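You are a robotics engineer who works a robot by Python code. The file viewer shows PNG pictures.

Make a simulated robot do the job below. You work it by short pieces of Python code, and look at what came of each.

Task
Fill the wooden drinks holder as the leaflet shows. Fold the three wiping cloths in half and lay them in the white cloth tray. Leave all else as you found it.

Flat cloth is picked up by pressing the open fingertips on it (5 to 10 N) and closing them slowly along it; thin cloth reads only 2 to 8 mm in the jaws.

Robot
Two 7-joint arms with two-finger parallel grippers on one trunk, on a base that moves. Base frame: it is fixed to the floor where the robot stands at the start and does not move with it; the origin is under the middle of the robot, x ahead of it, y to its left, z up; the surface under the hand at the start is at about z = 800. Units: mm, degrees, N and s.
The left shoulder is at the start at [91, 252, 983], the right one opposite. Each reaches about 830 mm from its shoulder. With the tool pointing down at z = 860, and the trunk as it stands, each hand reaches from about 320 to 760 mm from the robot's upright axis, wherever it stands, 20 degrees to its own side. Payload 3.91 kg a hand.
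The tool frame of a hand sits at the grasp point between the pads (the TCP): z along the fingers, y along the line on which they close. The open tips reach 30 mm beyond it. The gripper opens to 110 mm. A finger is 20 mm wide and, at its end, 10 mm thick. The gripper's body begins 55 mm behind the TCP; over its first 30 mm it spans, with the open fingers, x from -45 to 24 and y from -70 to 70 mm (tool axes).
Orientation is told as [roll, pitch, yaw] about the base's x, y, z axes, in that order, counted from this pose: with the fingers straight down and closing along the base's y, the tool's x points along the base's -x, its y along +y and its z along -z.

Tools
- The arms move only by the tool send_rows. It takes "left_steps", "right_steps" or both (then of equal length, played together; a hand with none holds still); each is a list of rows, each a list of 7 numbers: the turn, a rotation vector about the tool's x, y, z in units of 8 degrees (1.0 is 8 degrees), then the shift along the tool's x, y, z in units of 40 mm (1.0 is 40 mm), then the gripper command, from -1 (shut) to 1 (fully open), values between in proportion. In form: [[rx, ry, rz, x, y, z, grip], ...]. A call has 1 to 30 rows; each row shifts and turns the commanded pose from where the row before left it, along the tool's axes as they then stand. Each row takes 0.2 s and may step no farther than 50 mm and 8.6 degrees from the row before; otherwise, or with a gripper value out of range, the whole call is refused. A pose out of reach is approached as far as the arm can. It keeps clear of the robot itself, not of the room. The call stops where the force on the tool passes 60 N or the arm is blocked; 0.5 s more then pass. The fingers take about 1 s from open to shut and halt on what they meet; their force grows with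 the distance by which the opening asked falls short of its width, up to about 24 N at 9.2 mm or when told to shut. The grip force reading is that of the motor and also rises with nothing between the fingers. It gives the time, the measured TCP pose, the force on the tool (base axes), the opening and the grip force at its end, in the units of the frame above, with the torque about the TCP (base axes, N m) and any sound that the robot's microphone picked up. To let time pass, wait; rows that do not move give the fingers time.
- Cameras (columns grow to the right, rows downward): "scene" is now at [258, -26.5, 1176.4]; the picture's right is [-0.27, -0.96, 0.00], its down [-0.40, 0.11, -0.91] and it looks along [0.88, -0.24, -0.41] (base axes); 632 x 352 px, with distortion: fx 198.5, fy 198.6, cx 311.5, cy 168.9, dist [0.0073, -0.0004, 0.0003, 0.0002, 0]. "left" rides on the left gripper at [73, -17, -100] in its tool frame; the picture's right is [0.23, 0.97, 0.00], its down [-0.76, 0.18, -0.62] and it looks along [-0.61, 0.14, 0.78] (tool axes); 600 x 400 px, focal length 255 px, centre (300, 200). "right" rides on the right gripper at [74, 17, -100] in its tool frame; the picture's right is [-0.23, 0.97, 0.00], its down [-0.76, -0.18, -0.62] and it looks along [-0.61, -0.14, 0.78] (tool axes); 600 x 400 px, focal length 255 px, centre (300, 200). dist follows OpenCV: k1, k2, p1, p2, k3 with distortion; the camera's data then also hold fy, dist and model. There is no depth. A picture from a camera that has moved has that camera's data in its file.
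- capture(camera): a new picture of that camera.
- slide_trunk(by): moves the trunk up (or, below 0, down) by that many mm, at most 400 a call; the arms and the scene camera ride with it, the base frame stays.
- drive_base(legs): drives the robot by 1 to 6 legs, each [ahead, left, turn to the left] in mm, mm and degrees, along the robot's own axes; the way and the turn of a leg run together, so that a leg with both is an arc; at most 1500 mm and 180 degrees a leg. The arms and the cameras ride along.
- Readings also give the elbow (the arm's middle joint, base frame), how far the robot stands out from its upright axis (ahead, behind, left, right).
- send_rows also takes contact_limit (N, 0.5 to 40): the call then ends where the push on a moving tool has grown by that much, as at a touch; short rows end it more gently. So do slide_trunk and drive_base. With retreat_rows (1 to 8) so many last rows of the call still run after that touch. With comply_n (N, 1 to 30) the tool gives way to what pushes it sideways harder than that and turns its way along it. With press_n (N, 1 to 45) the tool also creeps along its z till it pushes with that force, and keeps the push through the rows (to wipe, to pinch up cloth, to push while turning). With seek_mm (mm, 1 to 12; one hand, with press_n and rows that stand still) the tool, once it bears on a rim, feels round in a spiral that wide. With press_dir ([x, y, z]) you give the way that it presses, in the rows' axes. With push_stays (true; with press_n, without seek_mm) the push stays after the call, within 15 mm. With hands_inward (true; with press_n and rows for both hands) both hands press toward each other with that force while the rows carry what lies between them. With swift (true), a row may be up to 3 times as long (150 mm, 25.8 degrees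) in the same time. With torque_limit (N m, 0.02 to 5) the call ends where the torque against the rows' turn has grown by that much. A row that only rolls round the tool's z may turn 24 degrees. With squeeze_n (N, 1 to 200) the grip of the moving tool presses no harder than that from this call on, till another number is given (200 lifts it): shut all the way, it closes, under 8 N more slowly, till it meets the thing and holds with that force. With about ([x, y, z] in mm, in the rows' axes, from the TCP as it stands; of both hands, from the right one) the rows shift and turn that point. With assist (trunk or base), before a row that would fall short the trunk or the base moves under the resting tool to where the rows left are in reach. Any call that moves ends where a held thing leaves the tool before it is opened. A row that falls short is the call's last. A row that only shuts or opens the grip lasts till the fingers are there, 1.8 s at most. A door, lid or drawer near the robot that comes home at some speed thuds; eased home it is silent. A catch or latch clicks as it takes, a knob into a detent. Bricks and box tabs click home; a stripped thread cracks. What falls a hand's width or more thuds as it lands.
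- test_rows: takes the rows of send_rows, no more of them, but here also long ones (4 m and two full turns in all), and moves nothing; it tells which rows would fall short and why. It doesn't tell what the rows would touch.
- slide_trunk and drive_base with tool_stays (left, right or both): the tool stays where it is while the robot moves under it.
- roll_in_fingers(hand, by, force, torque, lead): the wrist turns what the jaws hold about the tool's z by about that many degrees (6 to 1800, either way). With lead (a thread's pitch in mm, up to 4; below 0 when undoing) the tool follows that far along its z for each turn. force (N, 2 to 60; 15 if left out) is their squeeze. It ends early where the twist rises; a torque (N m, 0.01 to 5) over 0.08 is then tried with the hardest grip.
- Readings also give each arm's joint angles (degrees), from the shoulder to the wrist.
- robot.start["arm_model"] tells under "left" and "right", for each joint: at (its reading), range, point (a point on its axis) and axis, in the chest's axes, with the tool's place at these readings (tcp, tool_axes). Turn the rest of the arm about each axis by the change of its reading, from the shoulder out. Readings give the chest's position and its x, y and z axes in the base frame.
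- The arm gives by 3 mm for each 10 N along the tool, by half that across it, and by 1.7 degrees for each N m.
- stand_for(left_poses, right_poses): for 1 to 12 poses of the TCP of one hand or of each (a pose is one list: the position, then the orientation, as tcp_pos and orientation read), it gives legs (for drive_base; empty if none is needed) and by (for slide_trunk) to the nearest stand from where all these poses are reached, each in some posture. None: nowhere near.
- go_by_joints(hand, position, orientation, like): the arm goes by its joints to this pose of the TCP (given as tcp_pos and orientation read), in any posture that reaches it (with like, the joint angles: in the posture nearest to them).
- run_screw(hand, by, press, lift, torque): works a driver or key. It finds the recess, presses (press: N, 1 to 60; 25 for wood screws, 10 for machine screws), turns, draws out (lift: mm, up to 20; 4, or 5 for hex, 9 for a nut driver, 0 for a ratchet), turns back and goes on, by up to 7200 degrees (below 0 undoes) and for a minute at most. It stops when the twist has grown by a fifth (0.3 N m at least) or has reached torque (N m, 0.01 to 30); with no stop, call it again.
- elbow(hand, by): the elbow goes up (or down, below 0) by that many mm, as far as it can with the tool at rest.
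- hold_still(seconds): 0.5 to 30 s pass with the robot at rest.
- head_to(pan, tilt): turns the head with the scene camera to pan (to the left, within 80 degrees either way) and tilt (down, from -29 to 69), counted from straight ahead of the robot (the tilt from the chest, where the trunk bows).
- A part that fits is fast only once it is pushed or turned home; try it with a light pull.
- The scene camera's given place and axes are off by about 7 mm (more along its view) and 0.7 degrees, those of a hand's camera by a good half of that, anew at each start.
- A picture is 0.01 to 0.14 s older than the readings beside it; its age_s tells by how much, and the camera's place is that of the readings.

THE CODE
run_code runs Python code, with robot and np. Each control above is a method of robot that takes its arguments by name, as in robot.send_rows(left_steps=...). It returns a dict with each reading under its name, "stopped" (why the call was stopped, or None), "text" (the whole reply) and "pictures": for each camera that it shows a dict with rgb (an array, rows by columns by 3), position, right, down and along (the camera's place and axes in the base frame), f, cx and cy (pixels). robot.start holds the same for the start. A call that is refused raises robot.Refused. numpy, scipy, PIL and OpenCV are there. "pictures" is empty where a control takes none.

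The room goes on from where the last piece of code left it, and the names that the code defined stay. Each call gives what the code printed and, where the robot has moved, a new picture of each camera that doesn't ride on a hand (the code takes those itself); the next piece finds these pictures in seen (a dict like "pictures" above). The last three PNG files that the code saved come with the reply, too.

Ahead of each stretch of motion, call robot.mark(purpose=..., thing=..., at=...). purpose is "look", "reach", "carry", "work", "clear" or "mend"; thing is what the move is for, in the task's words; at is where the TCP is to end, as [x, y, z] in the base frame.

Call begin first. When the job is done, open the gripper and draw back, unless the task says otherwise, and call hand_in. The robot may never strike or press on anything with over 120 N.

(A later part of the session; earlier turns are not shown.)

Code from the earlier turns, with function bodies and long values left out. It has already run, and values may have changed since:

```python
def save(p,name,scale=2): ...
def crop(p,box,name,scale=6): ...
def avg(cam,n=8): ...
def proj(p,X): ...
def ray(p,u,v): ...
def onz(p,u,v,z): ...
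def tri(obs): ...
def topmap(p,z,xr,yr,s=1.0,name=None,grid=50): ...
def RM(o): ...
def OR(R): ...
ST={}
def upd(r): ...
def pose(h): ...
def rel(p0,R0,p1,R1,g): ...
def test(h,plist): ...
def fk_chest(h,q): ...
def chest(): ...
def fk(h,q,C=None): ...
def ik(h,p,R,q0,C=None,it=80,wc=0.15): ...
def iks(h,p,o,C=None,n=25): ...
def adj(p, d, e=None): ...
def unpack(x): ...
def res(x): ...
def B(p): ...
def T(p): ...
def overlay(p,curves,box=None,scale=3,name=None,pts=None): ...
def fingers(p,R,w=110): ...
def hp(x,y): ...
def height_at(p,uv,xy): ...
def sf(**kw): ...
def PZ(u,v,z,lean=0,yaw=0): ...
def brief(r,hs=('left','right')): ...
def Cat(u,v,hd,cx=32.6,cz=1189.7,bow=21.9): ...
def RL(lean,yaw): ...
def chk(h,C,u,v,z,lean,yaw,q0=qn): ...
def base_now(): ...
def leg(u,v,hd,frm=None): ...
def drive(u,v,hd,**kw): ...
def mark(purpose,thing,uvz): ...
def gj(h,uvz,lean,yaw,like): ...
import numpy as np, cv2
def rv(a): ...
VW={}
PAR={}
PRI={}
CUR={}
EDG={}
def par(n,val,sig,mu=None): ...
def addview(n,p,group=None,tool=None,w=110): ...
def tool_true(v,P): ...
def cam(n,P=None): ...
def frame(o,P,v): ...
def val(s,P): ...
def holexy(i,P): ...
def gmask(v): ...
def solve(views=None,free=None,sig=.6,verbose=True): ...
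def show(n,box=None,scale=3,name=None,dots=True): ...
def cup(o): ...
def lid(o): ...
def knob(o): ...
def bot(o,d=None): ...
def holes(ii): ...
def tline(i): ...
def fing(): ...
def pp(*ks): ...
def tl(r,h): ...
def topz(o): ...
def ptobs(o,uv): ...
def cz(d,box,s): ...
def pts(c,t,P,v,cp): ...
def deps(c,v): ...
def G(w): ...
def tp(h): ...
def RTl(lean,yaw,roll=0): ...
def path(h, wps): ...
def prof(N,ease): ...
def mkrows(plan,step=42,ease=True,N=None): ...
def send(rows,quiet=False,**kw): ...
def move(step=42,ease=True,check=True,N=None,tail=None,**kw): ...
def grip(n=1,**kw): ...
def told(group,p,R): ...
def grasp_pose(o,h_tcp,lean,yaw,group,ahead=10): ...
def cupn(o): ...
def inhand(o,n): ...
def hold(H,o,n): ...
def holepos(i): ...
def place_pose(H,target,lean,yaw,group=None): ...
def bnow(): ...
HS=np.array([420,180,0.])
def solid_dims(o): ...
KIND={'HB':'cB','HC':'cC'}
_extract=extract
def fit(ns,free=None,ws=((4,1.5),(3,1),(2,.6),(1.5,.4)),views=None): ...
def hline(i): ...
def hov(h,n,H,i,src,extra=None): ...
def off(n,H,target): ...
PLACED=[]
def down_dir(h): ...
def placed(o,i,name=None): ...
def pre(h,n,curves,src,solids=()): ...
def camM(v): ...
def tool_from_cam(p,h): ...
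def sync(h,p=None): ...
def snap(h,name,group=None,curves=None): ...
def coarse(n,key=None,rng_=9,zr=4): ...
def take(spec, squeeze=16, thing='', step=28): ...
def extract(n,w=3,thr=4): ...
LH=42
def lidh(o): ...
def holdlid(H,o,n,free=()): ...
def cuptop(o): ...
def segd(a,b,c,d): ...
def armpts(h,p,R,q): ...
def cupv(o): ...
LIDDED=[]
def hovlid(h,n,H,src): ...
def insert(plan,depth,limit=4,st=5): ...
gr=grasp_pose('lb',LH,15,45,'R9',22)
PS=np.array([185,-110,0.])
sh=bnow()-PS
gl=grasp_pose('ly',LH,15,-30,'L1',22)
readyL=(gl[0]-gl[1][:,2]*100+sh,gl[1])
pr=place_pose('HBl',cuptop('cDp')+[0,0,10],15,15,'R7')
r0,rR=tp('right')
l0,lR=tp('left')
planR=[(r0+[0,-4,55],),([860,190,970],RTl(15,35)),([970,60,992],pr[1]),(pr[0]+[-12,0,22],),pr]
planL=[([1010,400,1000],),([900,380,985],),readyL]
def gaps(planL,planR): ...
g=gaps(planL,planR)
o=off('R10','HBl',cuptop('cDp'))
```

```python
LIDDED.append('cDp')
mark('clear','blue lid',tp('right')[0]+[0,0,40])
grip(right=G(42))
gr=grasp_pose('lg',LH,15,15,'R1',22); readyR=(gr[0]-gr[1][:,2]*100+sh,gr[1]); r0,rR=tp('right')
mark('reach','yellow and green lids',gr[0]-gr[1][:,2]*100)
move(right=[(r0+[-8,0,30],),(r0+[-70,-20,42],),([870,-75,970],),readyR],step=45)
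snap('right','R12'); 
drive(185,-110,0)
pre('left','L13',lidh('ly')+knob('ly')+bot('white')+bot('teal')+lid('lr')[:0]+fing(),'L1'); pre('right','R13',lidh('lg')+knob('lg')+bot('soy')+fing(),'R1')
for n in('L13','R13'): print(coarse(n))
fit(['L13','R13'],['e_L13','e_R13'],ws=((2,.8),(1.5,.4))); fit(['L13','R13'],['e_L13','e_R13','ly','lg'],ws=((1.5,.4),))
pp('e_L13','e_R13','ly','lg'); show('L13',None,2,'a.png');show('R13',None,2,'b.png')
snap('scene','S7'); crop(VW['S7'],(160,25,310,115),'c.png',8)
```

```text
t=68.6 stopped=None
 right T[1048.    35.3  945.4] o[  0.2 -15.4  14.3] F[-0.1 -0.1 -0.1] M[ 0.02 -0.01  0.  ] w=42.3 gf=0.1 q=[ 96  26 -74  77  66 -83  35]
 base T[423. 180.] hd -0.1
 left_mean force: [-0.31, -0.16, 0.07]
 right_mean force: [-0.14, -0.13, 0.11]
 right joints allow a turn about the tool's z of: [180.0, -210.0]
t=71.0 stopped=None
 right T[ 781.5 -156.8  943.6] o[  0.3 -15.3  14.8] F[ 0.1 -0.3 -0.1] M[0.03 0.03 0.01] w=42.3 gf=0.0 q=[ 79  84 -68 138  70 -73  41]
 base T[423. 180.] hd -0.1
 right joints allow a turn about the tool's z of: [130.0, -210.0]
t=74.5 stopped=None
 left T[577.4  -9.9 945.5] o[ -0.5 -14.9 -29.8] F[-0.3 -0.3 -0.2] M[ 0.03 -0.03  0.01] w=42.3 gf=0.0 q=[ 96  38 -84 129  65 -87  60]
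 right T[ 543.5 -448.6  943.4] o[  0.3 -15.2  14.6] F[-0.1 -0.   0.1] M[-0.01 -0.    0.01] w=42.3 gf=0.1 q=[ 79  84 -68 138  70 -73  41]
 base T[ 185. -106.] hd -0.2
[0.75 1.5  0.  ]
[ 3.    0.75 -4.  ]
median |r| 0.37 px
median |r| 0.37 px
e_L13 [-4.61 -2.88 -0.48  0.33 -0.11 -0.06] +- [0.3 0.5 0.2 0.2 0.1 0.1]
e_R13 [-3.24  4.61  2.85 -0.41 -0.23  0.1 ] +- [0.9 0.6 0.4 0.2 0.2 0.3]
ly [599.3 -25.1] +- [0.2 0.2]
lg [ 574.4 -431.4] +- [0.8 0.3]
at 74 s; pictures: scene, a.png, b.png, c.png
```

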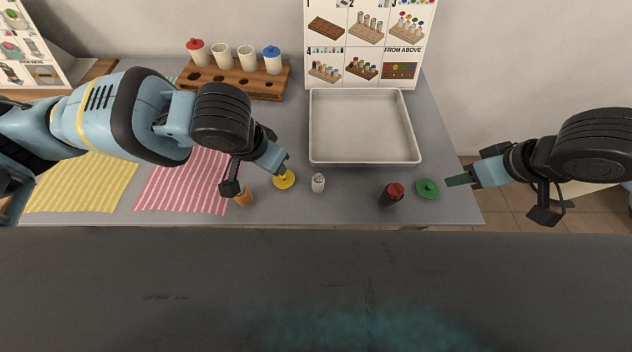

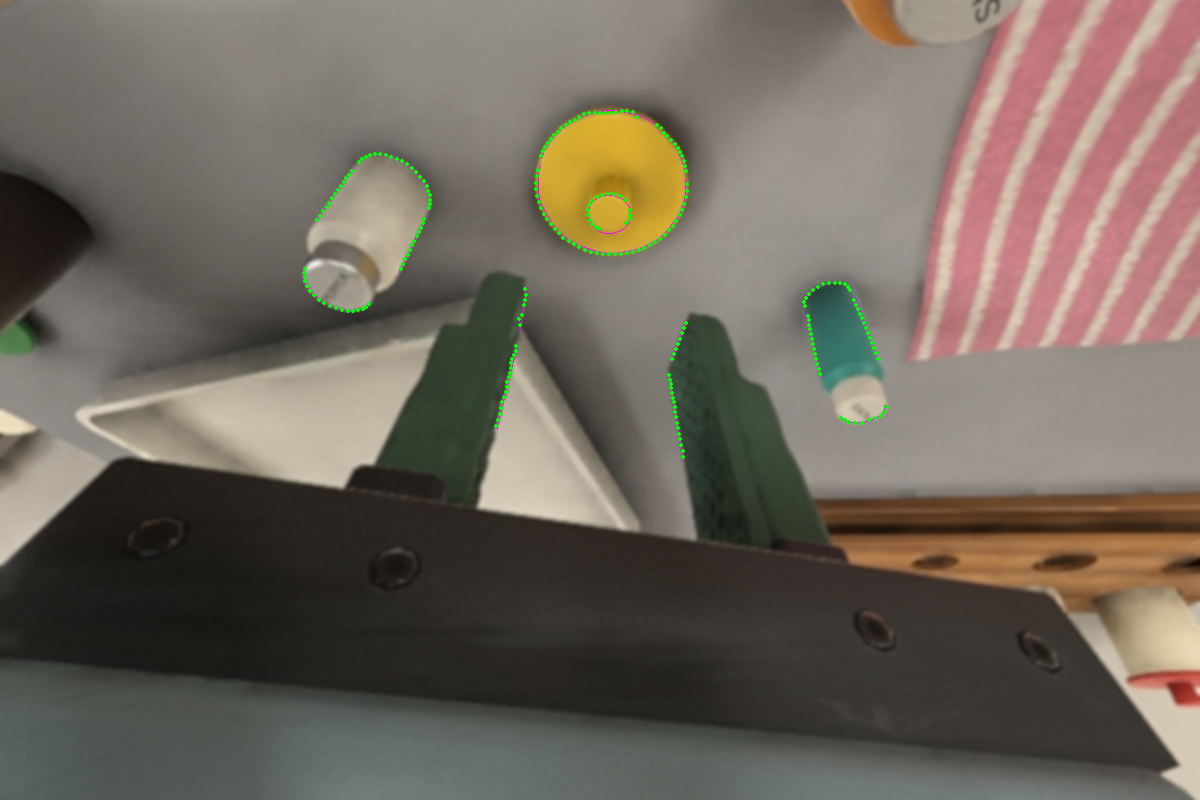

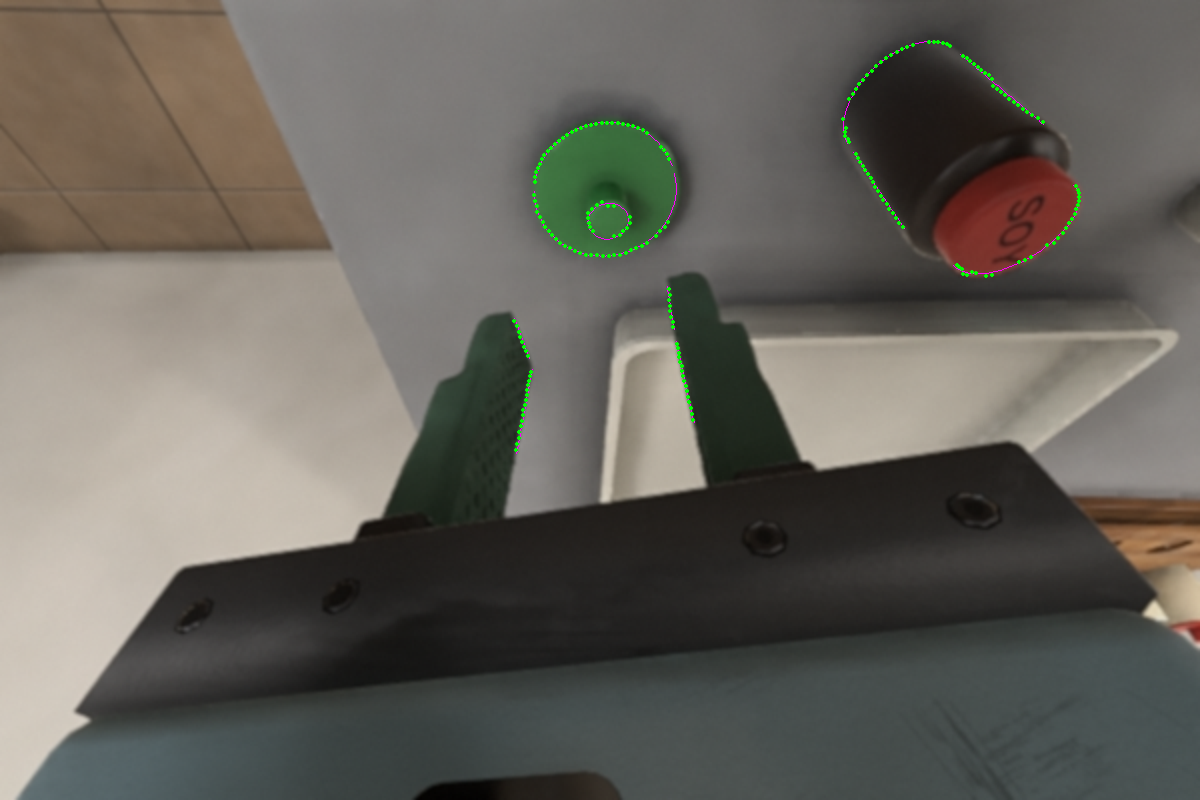

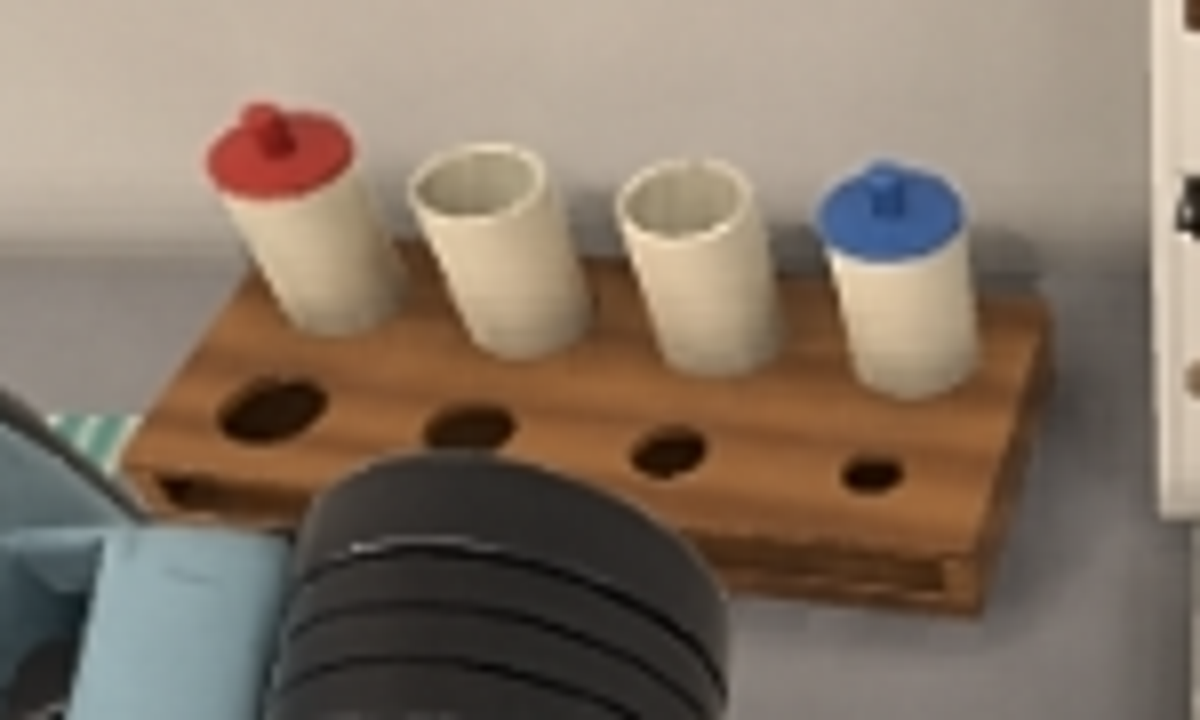

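```python
crop(VW['L13'],(535,285,600,365),'a.png',12)
PAR['lidc'][:]=[31.7,4,7.8]
PAR['e_R13']=np.array([-1,4,-1,-.3,0,.3]);PAR['lg'][:]=[573.5,-431.5]
VW['R13']['solids']=[]; CUR['R13']=lidh('lg')+knob('lg')+fing(); print(coarse('R13',None,5,3))
fit(['R13'],['e_R13'],ws=((2.5,1),(2,.6),(1.5,.4))); fit(['L13'],['e_L13'],ws=((2,.6),(1.5,.4))); pp('e_R13','e_L13')
show('R13',(240,40,370,150),8,'b.png');show('L13',(240,40,370,150),8,'c.png')
```

```text
[ 1.    0.25 -3.  ]
median |r| 0.32 px
median |r| 0.25 px
e_R13 [-1.18  3.51  1.3  -0.09  0.26  0.03] +- [0.6 0.6 0.6 0.3 0.3 0.3]
e_L13 [-4.59 -2.93 -0.44  0.36 -0.08 -0.04] +- [0.3 0.3 0.2 0.1 0.1 0.1]
at 74 s; pictures: a.png, b.png, c.png
```

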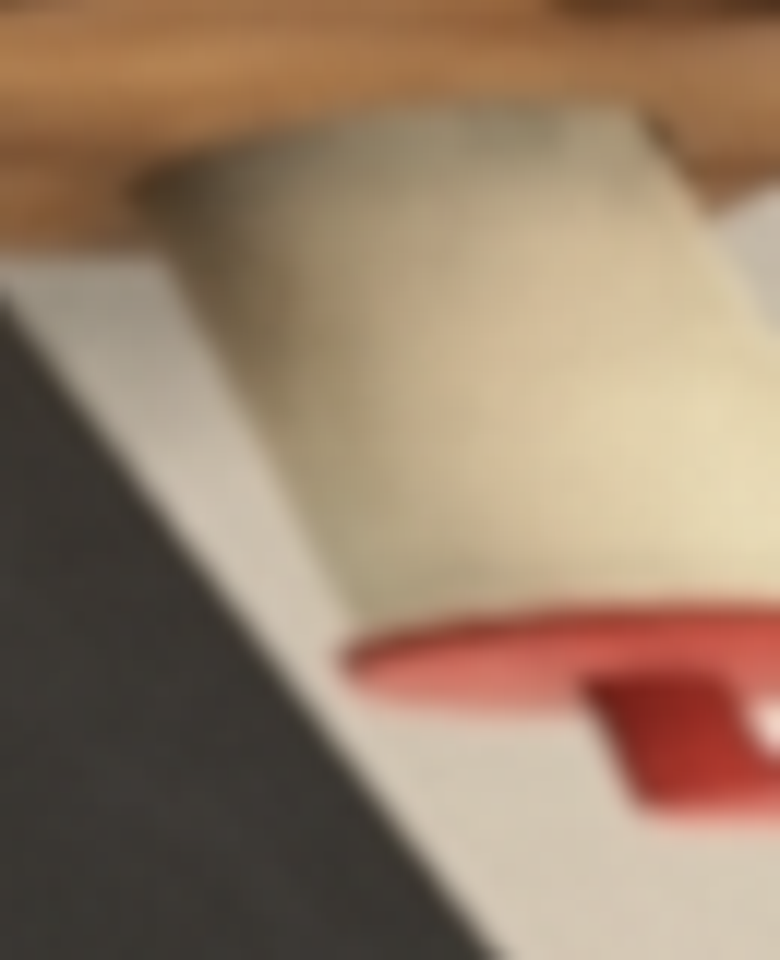

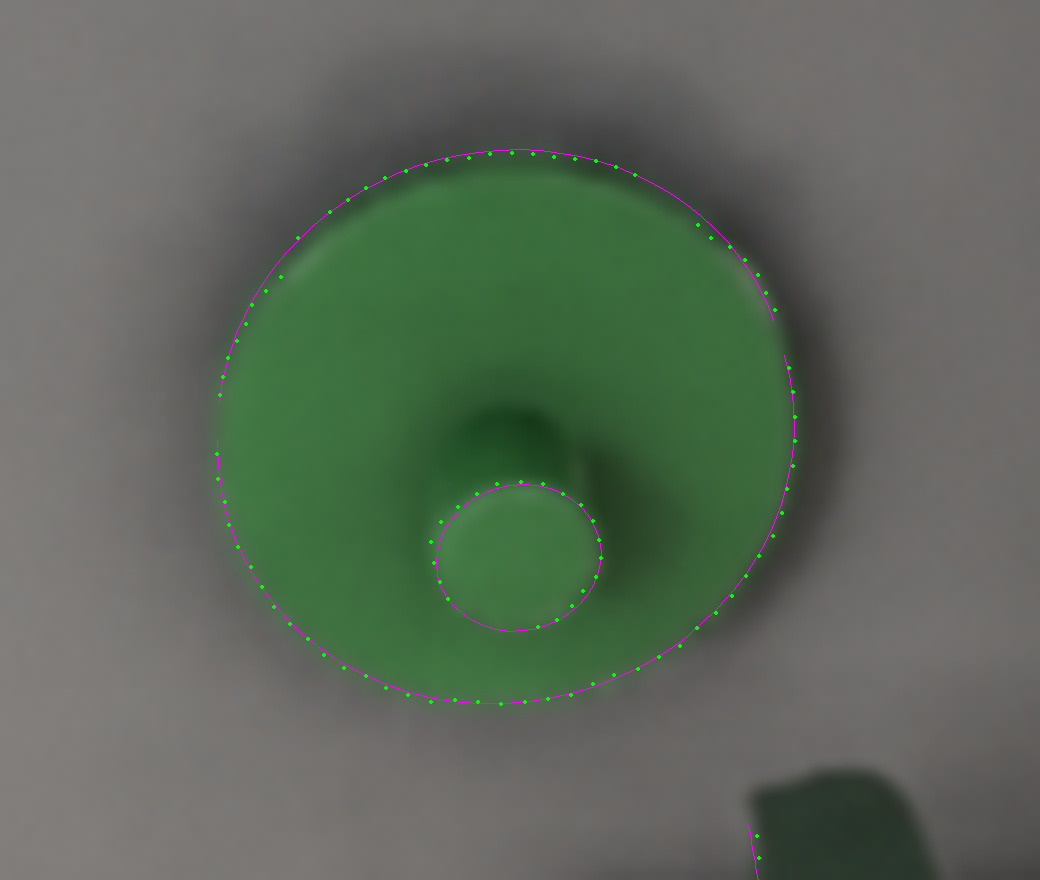

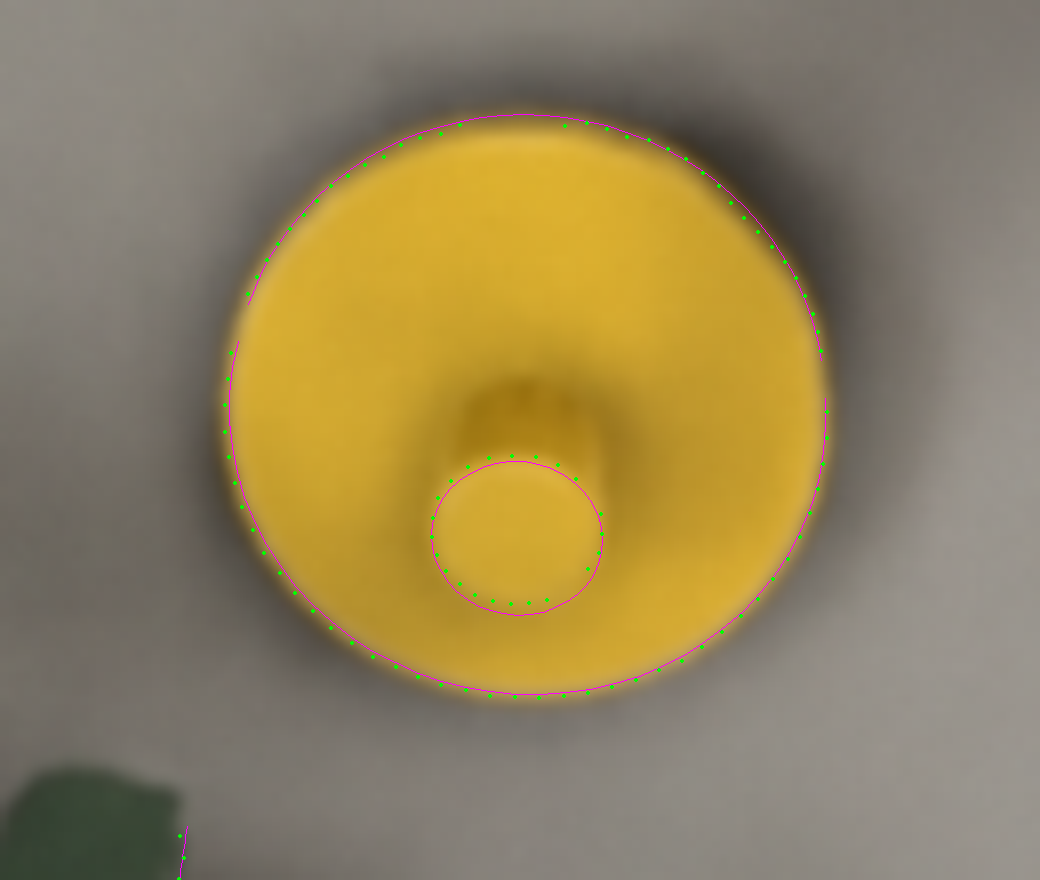

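```python
gl=grasp_pose('ly',LH,15,-30,'L13',22); gr=grasp_pose('lg',LH+.7,15,15,'R13',22)
mark('reach','yellow and green lids',gl[0])
move(left=[(gl[0]-gl[1][:,2]*40,gl[1]),gl],right=[(gr[0]-gr[1][:,2]*40,gr[1]),gr],step=28)
grip(left=-1,right=-1,squeeze_n=16)
snap('left','HY_g','L13'); KIND['HY']='ly'; holdlid('HY','ly','HY_g'); show('HY_g',(200,50,400,250),4,'a.png')
snap('right','HG_g','R13'); KIND['HG']='lg'; holdlid('HG','lg','HG_g'); show('HG_g',(200,50,400,250),4,'b.png')
```

```text
t=76.0 stopped=None
 left T[599.2 -19.5 847.2] o[ -0.4 -14.8 -29.8] F[ 0.2  0.2 -0.2] M[-0.04  0.01 -0.01] w=42.3 gf=0.0 q=[ 88  35 -91 118  53 -78  56]
 right T[ 568.7 -436.7  845.9] o[  0.2 -15.1  14.6] F[ 0.   0.2 -0.1] M[-0.04  0.01 -0.01] w=42.3 gf=0.1 q=[ 70  74 -74 128  55 -66  43]
 base T[ 185. -106.] hd -0.2
 left joints allow a turn about the tool's z of: [260.0, -180.0]
 right joints allow a turn about the tool's z of: [130.0, -220.0]
t=77.5 stopped=None
 left T[598.5 -19.6 847.4] o[ -0.2 -15.2 -29.9] F[ 0.2  0.6 -0.1] M[-0.07  0.03 -0.01] w=16.5 gf=14.5 q=[ 88  35 -91 119  53 -78  56]
 right T[ 568.7 -436.9  845.9] o[  0.1 -15.1  15.1] F[ 0.1 -0.2  0.1] M[-0.01  0.03  0.  ] w=16.2 gf=14.2 q=[ 70  74 -74 128  56 -66  42]
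 base T[ 185. -106.] hd -0.2
 left_mean force: [0.21, 0.27, 0.03]
 right_mean force: [0.11, -0.13, 0.04]
 left joints allow a turn about the tool's z of: [260.0, -180.0]
 right joints allow a turn about the tool's z of: [130.0, -220.0]
median |r| 0.11 px
median |r| 0.12 px
[ 5.1  0.  42.3  0.   0. ] [ 5.3 -0.1 41.7 -0.1 -0. ]
median |r| 0.16 px
median |r| 0.14 px
[ 4.9  0.  42.7  0.   0. ] [ 4.1 -0.2 42.6 -0.1 -0. ]
at 78 s; pictures: scene, a.png, b.png
```

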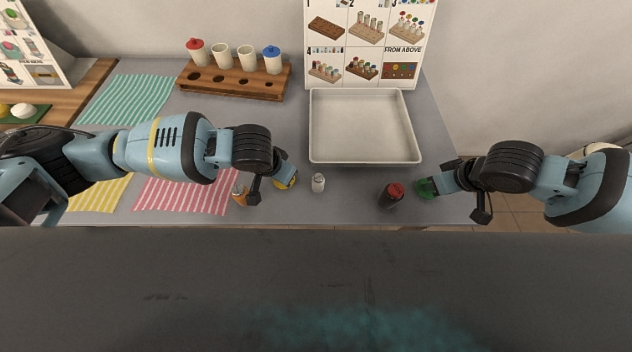

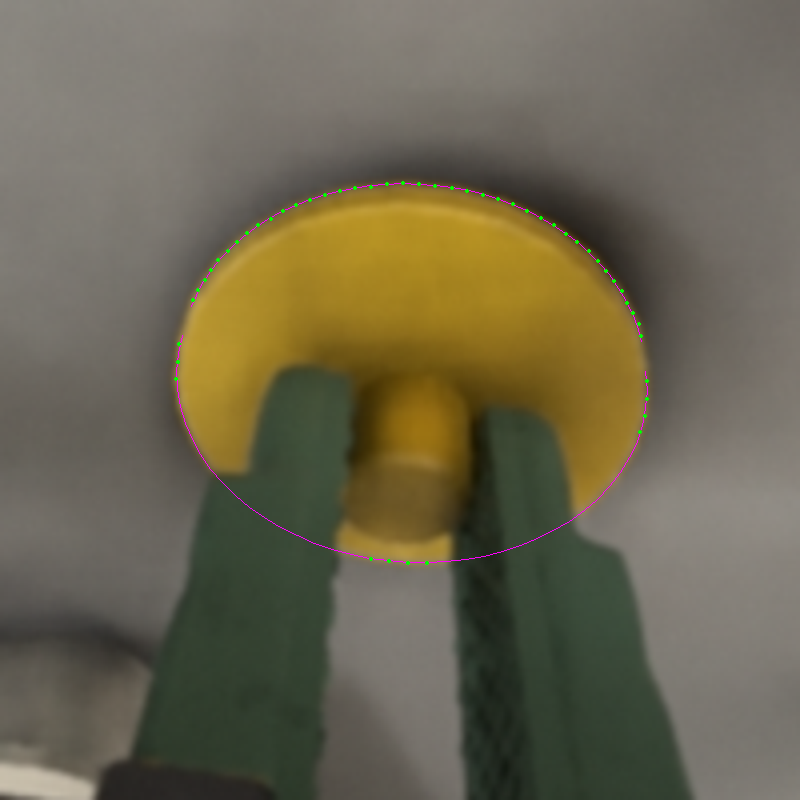

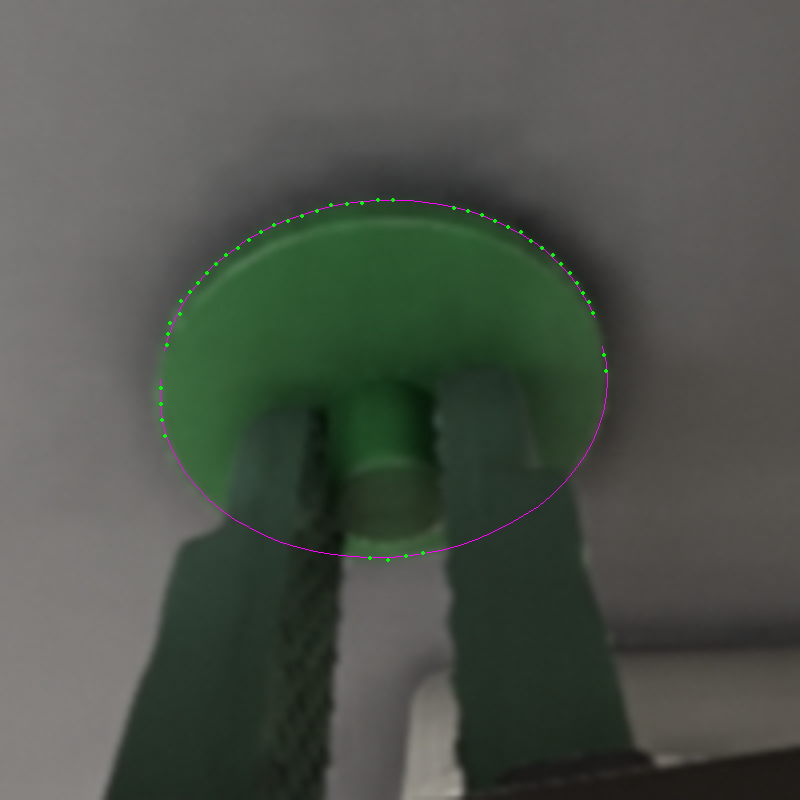

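```python
sh=HS-bnow()
pl=place_pose('HY',cuptop('cAp')+[0,0,10],15,-30,'L7'); pr=place_pose('HG',cuptop('cCp')+[0,0,10],15,15,'R5')
l0,lR=tp('left'); r0,rR=tp('right')
mark('carry','yellow and green lids to the cups',pl[0]-[0,0,13])
move(left=[(l0+[0,0,55],),(l0+[60,-5,125],),(pl[0]+[-15,0,35]-sh,pl[1])],right=[(r0+[0,0,55],),(r0+[40,40,125],),(np.array([955,20,995])-sh,pr[1])])
drive(420,180,0)
move(left=[(pl[0]+[-2,0,14],pl[1]),pl],step=22)
hovlid('left','L14','HY','L7'); print(coarse('L14',None,4,2))
fit(['L14'],['e_L14','HY','cAp','cCp'],ws=((2,.8),(1.5,.4),(1.5,.4)))
o=off('L14','HY',cuptop('cAp')); pp('e_L14','HY','cAp','cCp')
show('L14',(0,0,550,280),3,'a.png')
```

```text
t=79.8 stopped=None
 left T[827.2 -47.8 993.7] o[ -0.1 -15.  -29.5] F[ 0.1  0.6 -0.1] M[-0.08  0.01 -0.02] w=16.5 gf=14.4 q=[105  14 -78  65  75 -82  20]
 right T[ 720.6 -266.3  995.7] o[  0.  -15.2  14.1] F[-0.4 -0.1 -0.1] M[ 0.01 -0.05  0.01] w=16.2 gf=14.4 q=[ 95  36 -69 103  68 -94  48]
 base T[ 185. -106.] hd -0.2
 left joints allow a turn about the tool's z of: [190.0, -180.0]
 right joints allow a turn about the tool's z of: [140.0, -220.0]
t=83.0 stopped=None
 left T[1061.5  238.1  993.4] o[ -0.1 -15.  -29.6] F[-0.2  0.5 -0.3] M[-0.06 -0.02 -0.01] w=16.5 gf=14.3 q=[105  14 -78  65  75 -82  20]
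 right T[954.3  20.  995.7] o[  0.1 -15.2  14. ] F[-0.1 -0.2 -0.3] M[ 0.02 -0.01  0.01] w=16.2 gf=14.5 q=[ 95  36 -69 103  68 -94  48]
 base T[420. 179.] hd -0.6
t=84.3 stopped=None
 left T[1076.5  239.4  958.8] o[ -0.1 -14.9 -29.6] F[ 0.1  0.2 -0.5] M[-0.03  0.03 -0.01] w=16.5 gf=13.9 q=[102  11 -79  58  73 -78  17]
 base T[420. 179.] hd -0.6
 left joints allow a turn about the tool's z of: [190.0, -160.0]
[ 0.5 -1.   0. ]
median |r| 0.13 px
median |r| 0.13 px
L14 held-target [ 0.04  1.48 10.1 ] tilt [ 0.38 -0.07]
e_L14 [-2.83 -2.63 -2.44  0.14  0.04 -0.14] +- [0.1 0.2 0.1 0.  0.1 0. ]
HY [ 5.5 -0.  41.8  0.1  0.1] +- [0.1 0.1 0.3 0.3 0.2]
cAp [1078.2  232.4   12.7] +- [0.2 0.1 0.1]
cCp [1066.8  136.4   12.7] +- [0.1 0.2 0.1]
at 84 s; pictures: scene, a.png
```

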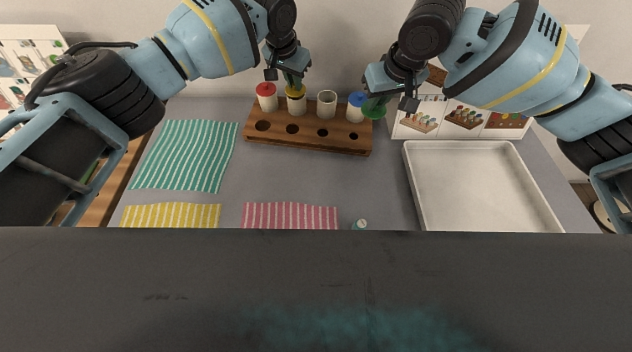

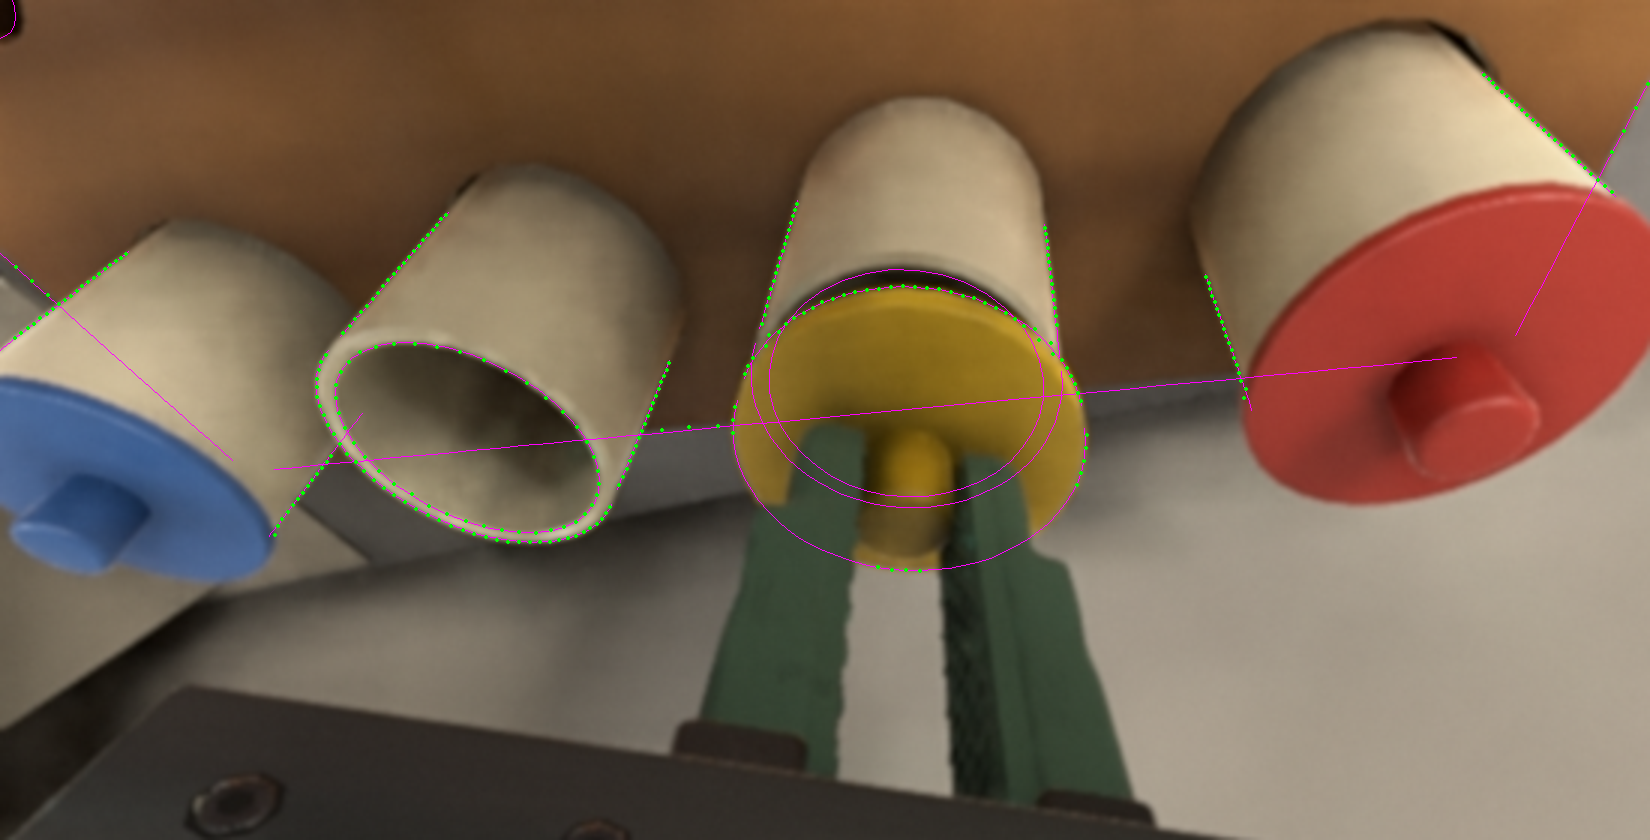

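```python
def extract(n,w=3,thr=4):
    _extract(n,w,thr); v=VW[n]; cp=cam(n)['position']; out=[]
    for c,t,uv,nr in EDG[n]:
        ok=np.ones(len(t),bool)
        if c[0]!='fing':
            X=pts(c,t,PAR,v,cp); s=np.linspace(0.004,.7,200); Q=X[:,None]+s[None,:,None]*(cp-X)[:,None]
            for o in v.get('solids',[]):
                if o==c[1]: continue
                r,h=solid_dims(o); o0,R=frame(o,PAR,v); L=(Q-o0)@R; mg=.8 if o[0]=='H' else 2; z0=4 if KIND.get(o,o)[0]=='l' else 0
                ok&=~((np.hypot(L[...,0],L[...,1])<r+mg)&(L[...,2]>z0-mg)&(L[...,2]<h+mg)).any(1)
        if ok.sum()>=3: out.append((c,t[ok],uv[ok],nr[ok]))
    EDG[n]=out
fit(['L14'],['e_L14','HY','cAp','cCp'],ws=((2,.8),(1.5,.4),(1.5,.4)))
o=off('L14','HY',cuptop('cAp')); pp('e_L14','HY','cAp','cCp'); show('L14',(220,20,390,200),5,'a.png')
assert np.abs(o[:2]).max()<2.5
insert(dict(left=o),7,3.5,3)
hovlid('left','L15','HY','L14'); fit(['L15'],['e_L15','HY'],ws=((2,.8),(1.5,.4)));off('L15','HY',cuptop('cAp'))
show('L15',(200,0,400,240),4,'b.png',False)
```

```text
median |r| 0.14 px
median |r| 0.13 px
L14 held-target [ 0.42  1.34 10.29] tilt [ 0.45 -0.1 ]
e_L14 [-2.77 -2.76 -2.3   0.18  0.11 -0.12] +- [0.1 0.1 0.1 0.  0.1 0. ]
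HY [ 5.5 -0.  41.8  0.1  0.1] +- [0.1 0.1 0.3 0.3 0.2]
cAp [1077.8  232.4   12.6] +- [0.1 0.1 0.1]
cCp [1066.8  136.2   12.8] +- [0.1 0.2 0.1]
t=86.0 stopped=stopped in row 5 (left hand): the force on the tool changed by as much as was asked; the commanded pose now lies on the row's line, as far along as the tool got
 left T[1076.3  237.8  945.6] o[ -0.1 -14.9 -29.6] F[-0.5 -0.1  0.3] M[ 0.01 -0.09  0.02] w=16.5 gf=13.9 q=[101  11 -79  58  72 -78  17]
 base T[420. 179.] hd -0.6
 left joints allow a turn about the tool's z of: [190.0, -160.0]
 stopped in row 5 (left hand): the force on the tool changed by as much as was asked; the commanded pose now lies on the row's line, as far along as the tool got
left depth 2.7
median |r| 0.14 px
L15 held-target [-0.16 -0.31 -2.64] tilt [ 0.3  -0.06]
at 86 s; pictures: scene, a.png, b.png
```

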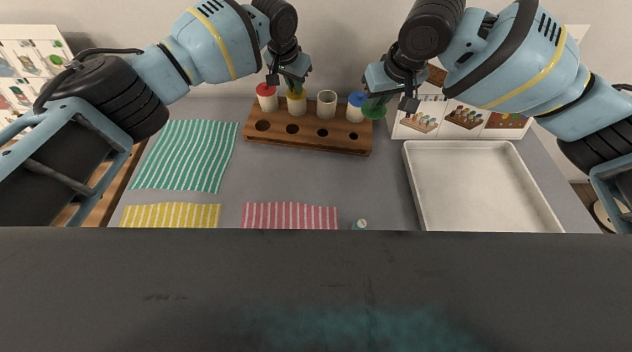

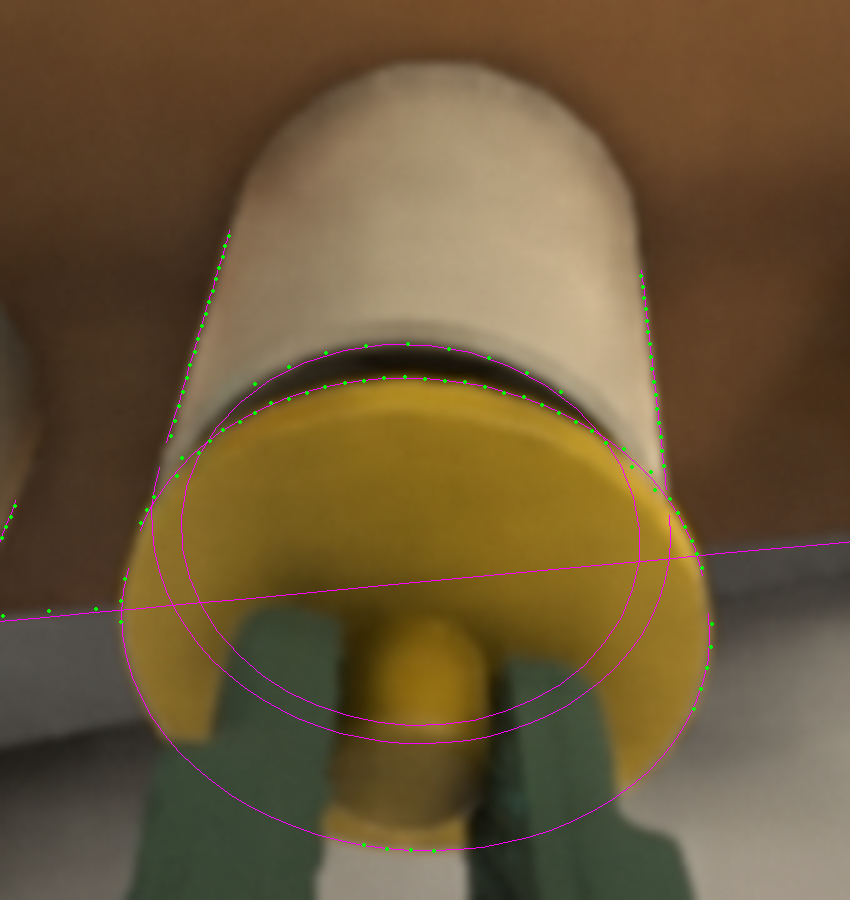

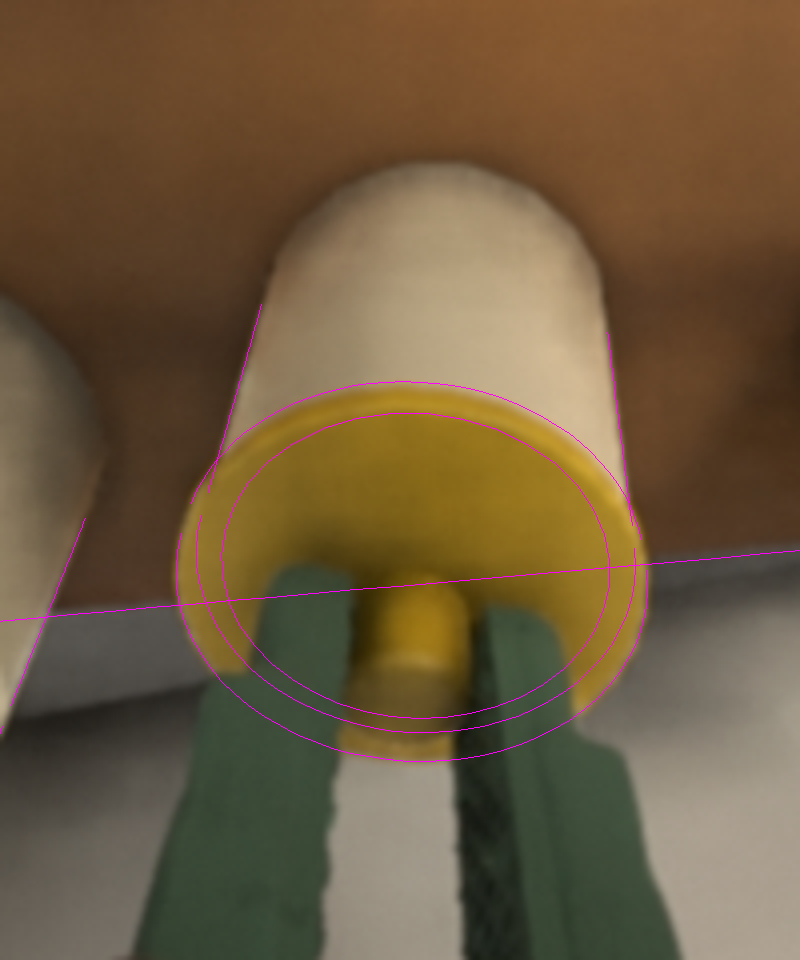

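```python
LIDDED.append('cAp')
mark('clear','yellow lid',tp('left')[0]+[0,0,40])
grip(left=G(42))
P3=np.array([150,-25,0.]); sh=bnow()-P3
gl=grasp_pose('sugar',61,15,-20,'L13',18); readyL=(gl[0]-gl[1][:,2]*85+sh,gl[1],G(62))
pr=place_pose('HG',cuptop('cCp')+[0,0,11],15,15,'R10'); l0,lR=tp('left')
planL=[(l0+[-8,5,30],),(l0+[-70,70,45],),([890,330,975],None,G(55)),readyL]
planR=[([990,55,995],),(pr[0]+[-20,-12,28],pr[1]),(pr[0]+[-2,0,12],),pr]
g=gaps(planL,planR); print(g); assert min(g)>180
mark('carry','green lid onto the third cup',pr[0]-[0,0,14])
move(left=planL,right=planR,step=42)
hovlid('right','R14','HG','R10'); print(coarse('R14',None,4,2))
fit(['R14'],['e_R14','HG','cCp'],ws=((2,.8),(1.5,.4),(1.5,.4)))
o=off('R14','HG',cuptop('cCp')); pp('e_R14','HG','cCp')
show('R14',(50,0,600,280),3,'a.png')
```

```text
t=86.6 stopped=None
 left T[1076.2  237.8  945.6] o[ -0.1 -14.9 -29.6] F[-0.4 -0.4  0. ] M[ 0.05 -0.06  0.02] w=42.3 gf=0.0 q=[101  11 -79  58  72 -78  17]
 base T[420. 179.] hd -0.6
 left_mean force: [-0.57, 0.05, 0.22]
 right_mean force: [-0.08, 0.03, -0.25]
 left joints allow a turn about the tool's z of: [190.0, -160.0]
[249, 234, 235, 245, 244, 245, 253, 266, 281, 299, 316]
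t=89.1 stopped=None
 left T[788.1 293.4 947.1] o[ -0.3 -15.2 -20. ] F[-0.5  0.3  0.3] M[-0.05 -0.04 -0.01] w=62.2 gf=0.1 q=[ 92  40 -81 135  62 -93  72]
 right T[1061.4  129.8  959.4] o[  0.2 -15.   14.5] F[ 0.   0.  -0.1] M[-0.01 -0.    0.  ] w=16.2 gf=13.6 q=[ 98   9 -72  62  62 -85  35]
 base T[420. 179.] hd -0.6
 left joints allow a turn about the tool's z of: [260.0, -110.0]
 right joints allow a turn about the tool's z of: [170.0, -210.0]
[ 2.75 -0.25 -2.  ]
median |r| 0.15 px
median |r| 0.13 px
R14 held-target [-1.740e+00  1.000e-02  1.338e+01] tilt [-0.18  0.37]
e_R14 [-3.69  5.88  0.1  -0.4  -0.15  0.6 ] +- [0.1 0.1 0.1 0.  0.1 0. ]
HG [ 4.5 -0.3 42.  -0.1  0.1] +- [0.1 0.1 0.3 0.3 0.2]
cCp [1065.9  137.    12.7] +- [0.1 0.1 0.1]
at 89 s; pictures: scene, a.png
```

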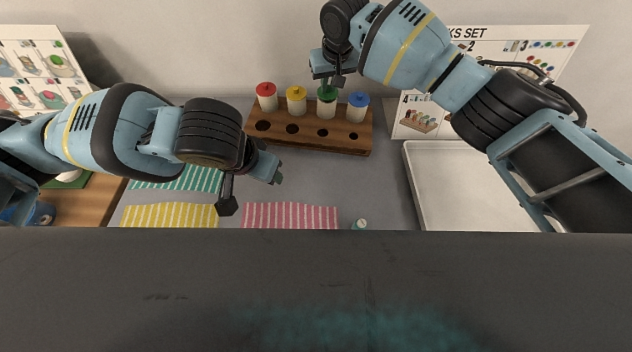

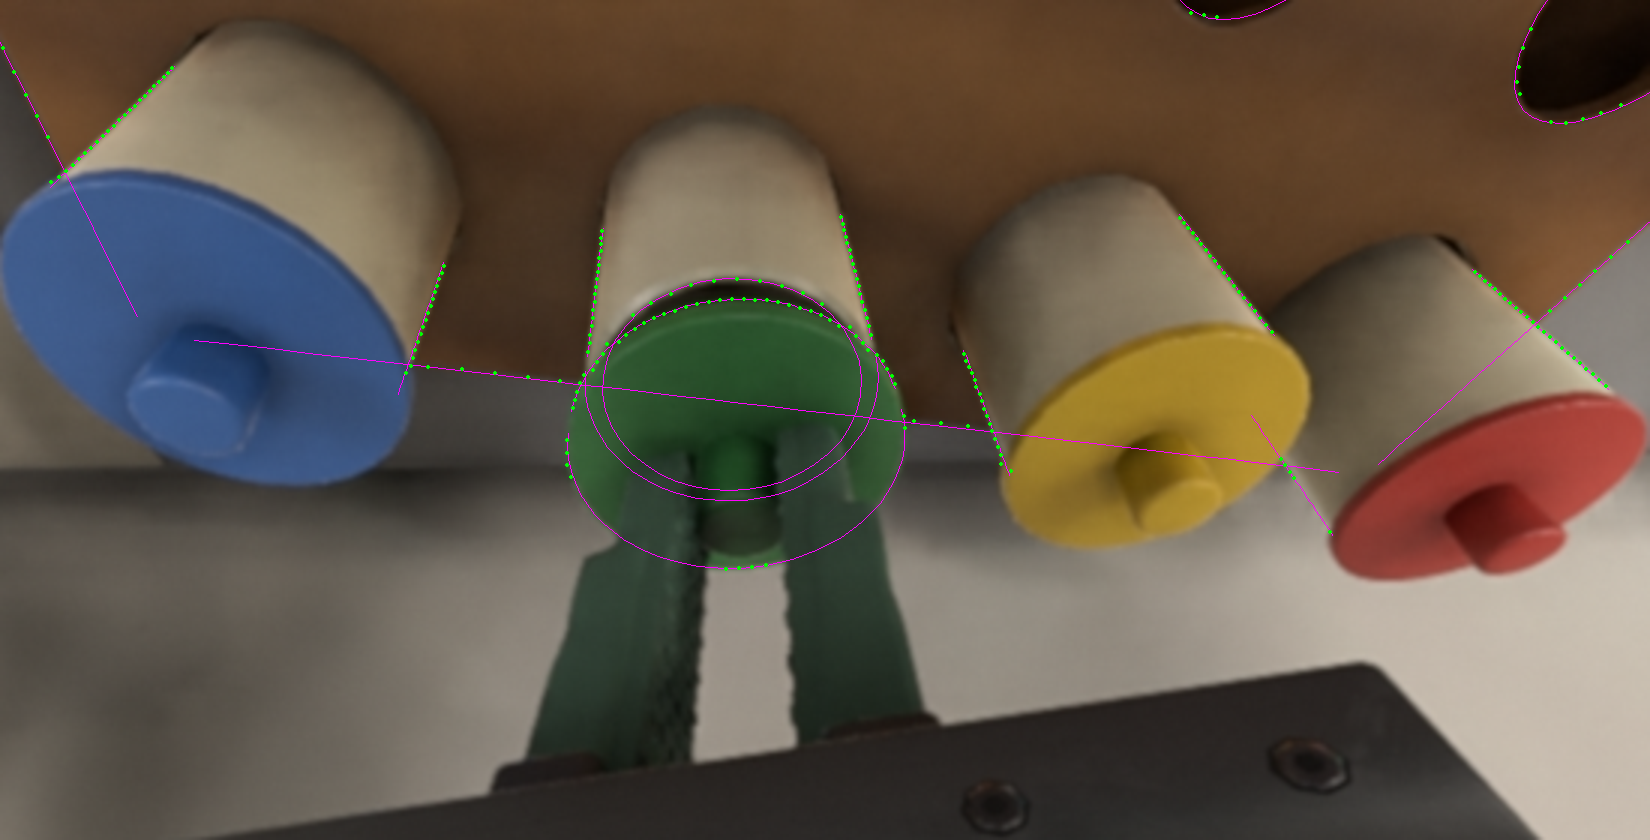

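```python
o[0]=-1.5
insert(dict(right=o),7,3.5,3)
hovlid('right','R15','HG','R14'); fit(['R15'],['e_R15','HG'],ws=((2,.8),(1.5,.4)));off('R15','HG',cuptop('cCp'))
show('R15',(200,0,400,240),4,'b.png',False)
```

```text
t=90.9 stopped=stopped in row 5 (right hand): the force on the tool changed by as much as was asked; the commanded pose now lies on the row's line, as far along as the tool got
 right T[1062.4  129.6  943.1] o[  0.2 -15.   14.4] F[-0.1 -0.1  0.4] M[ 0.05 -0.01  0.  ] w=16.2 gf=14.7 q=[ 97   8 -72  61  61 -84  35]
 base T[420. 179.] hd -0.6
 right joints allow a turn about the tool's z of: [170.0, -210.0]
 stopped in row 5 (right hand): the force on the tool changed by as much as was asked; the commanded pose now lies on the row's line, as far along as the tool got
right depth 2.8
median |r| 0.21 px
R15 held-target [-0.68  0.38 -3.04] tilt [-0.42  0.3 ]
at 91 s; pictures: scene, b.png
```

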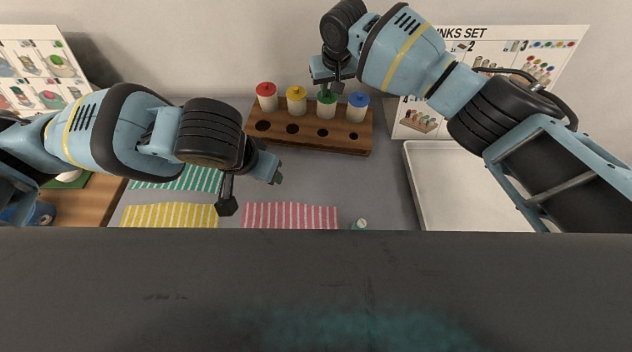

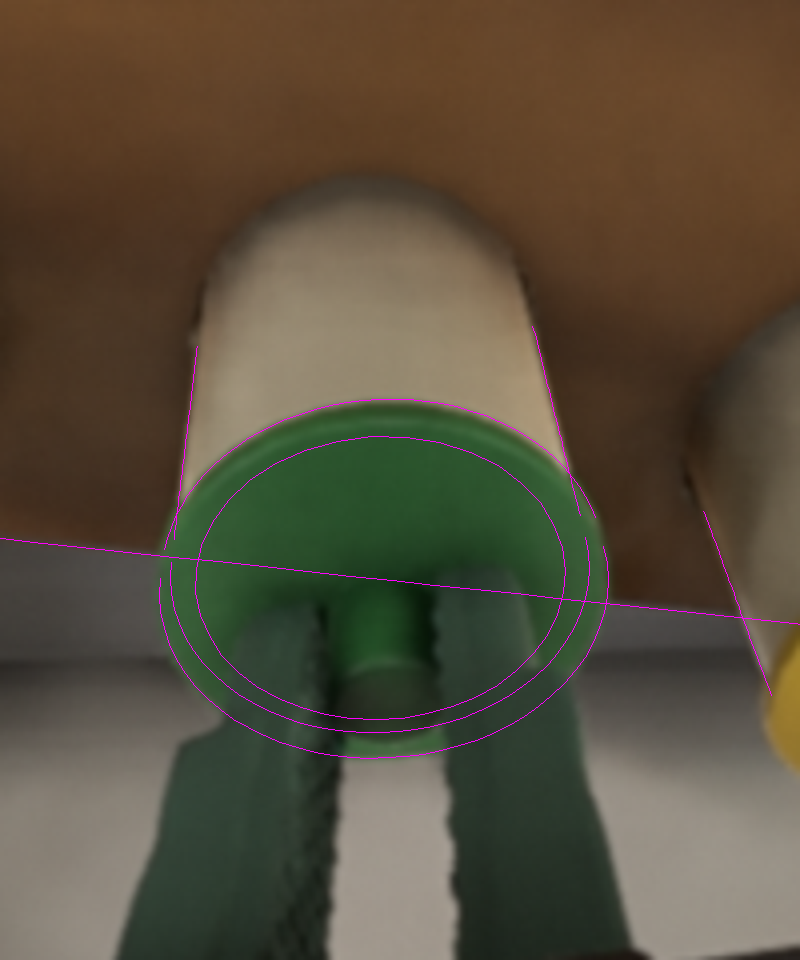

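```python
LIDDED.append('cCp')
mark('clear','green lid',tp('right')[0]+[0,0,40])
grip(right=G(42))
gr=grasp_pose('white',61,15,10,'R13',18); readyR=(gr[0]-gr[1][:,2]*85+sh,gr[1],G(54)); r0,rR=tp('right')
planR=[(r0+[-8,0,30],),(r0+[-75,-20,42],),readyR]
print(gaps([(tp('left')[0]+[0,0,.1],)],planR))
mark('reach','sugar and pepper',gr[0]-gr[1][:,2]*85)
move(right=planR,step=45)
pre('right','R16',holes([4,5,6,7])+[hline(1),hline(2)],'R13',PLACED); pre('left','L16',holes([4,5,6,7])+[hline(3),hline(2)],'L13',PLACED)
drive(150,-25,0)
pre('left','L17',bot('sugar')+bot('teal')+fing(),'L13'); pre('right','R17',bot('white')+fing(),'R13')
for n in('L17','R17'): print(coarse(n))
fit(['L17','R17'],['e_L17','e_R17'],ws=((2,.8),(1.5,.4)))
pp('e_L17','e_R17'); show('L17',(150,0,500,250),3,'a.png');show('R17',(150,0,500,250),3,'b.png'); show('R16',None,2,'c.png')
```

```text
t=91.5 stopped=None
 right T[1062.4  129.6  943.1] o[  0.2 -15.   14.4] F[ 0.1 -0.2  0.1] M[0.03 0.01 0.01] w=42.3 gf=0.0 q=[ 97   8 -72  61  61 -84  35]
 base T[420. 179.] hd -0.6
 left_mean force: [-0.38, 0.03, 0.11]
 right_mean force: [-0.11, -0.09, 0.2]
 right joints allow a turn about the tool's z of: [170.0, -210.0]
[314, 313, 302, 285, 269, 256, 245, 236, 229, 225, 224]
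t=93.6 stopped=None
 right T[821.5  72.3 947.2] o[  0.2 -15.    9.9] F[0.2 0.2 0.2] M[-0.03  0.04 -0.02] w=53.2 gf=0.1 q=[  85   33  -72  127   59 -101   75]
 base T[420. 179.] hd -0.6
 right joints allow a turn about the tool's z of: [100.0, -260.0]
t=96.4 stopped=None
 left T[524.6  86.6 947.4] o[ -0.2 -15.2 -19.7] F[-0.2 -0.4 -0.1] M[ 0.04 -0.02  0.02] w=62.2 gf=0.2 q=[ 92  40 -81 135  62 -93  72]
 right T[ 559.3 -134.2  947.2] o[  0.2 -15.   10.2] F[0.2 0.2 0.2] M[-0.03  0.04 -0.02] w=53.2 gf=0.0 q=[  85   33  -72  127   59 -101   75]
 base T[156. -31.] hd -0.1
[0. 0. 0.]
[1.5 0.  0. ]
median |r| 0.21 px
e_L17 [-5.12 -1.68  0.46  0.01 -0.   -0.31] +- [0.2 0.3 0.3 0.1 0.1 0. ]
e_R17 [-2.99  3.08  1.01  0.04  0.07  0.02] +- [0.8 0.4 0.5 0.2 0.3 0.3]
at 96 s; pictures: scene, a.png, b.png, c.png
```

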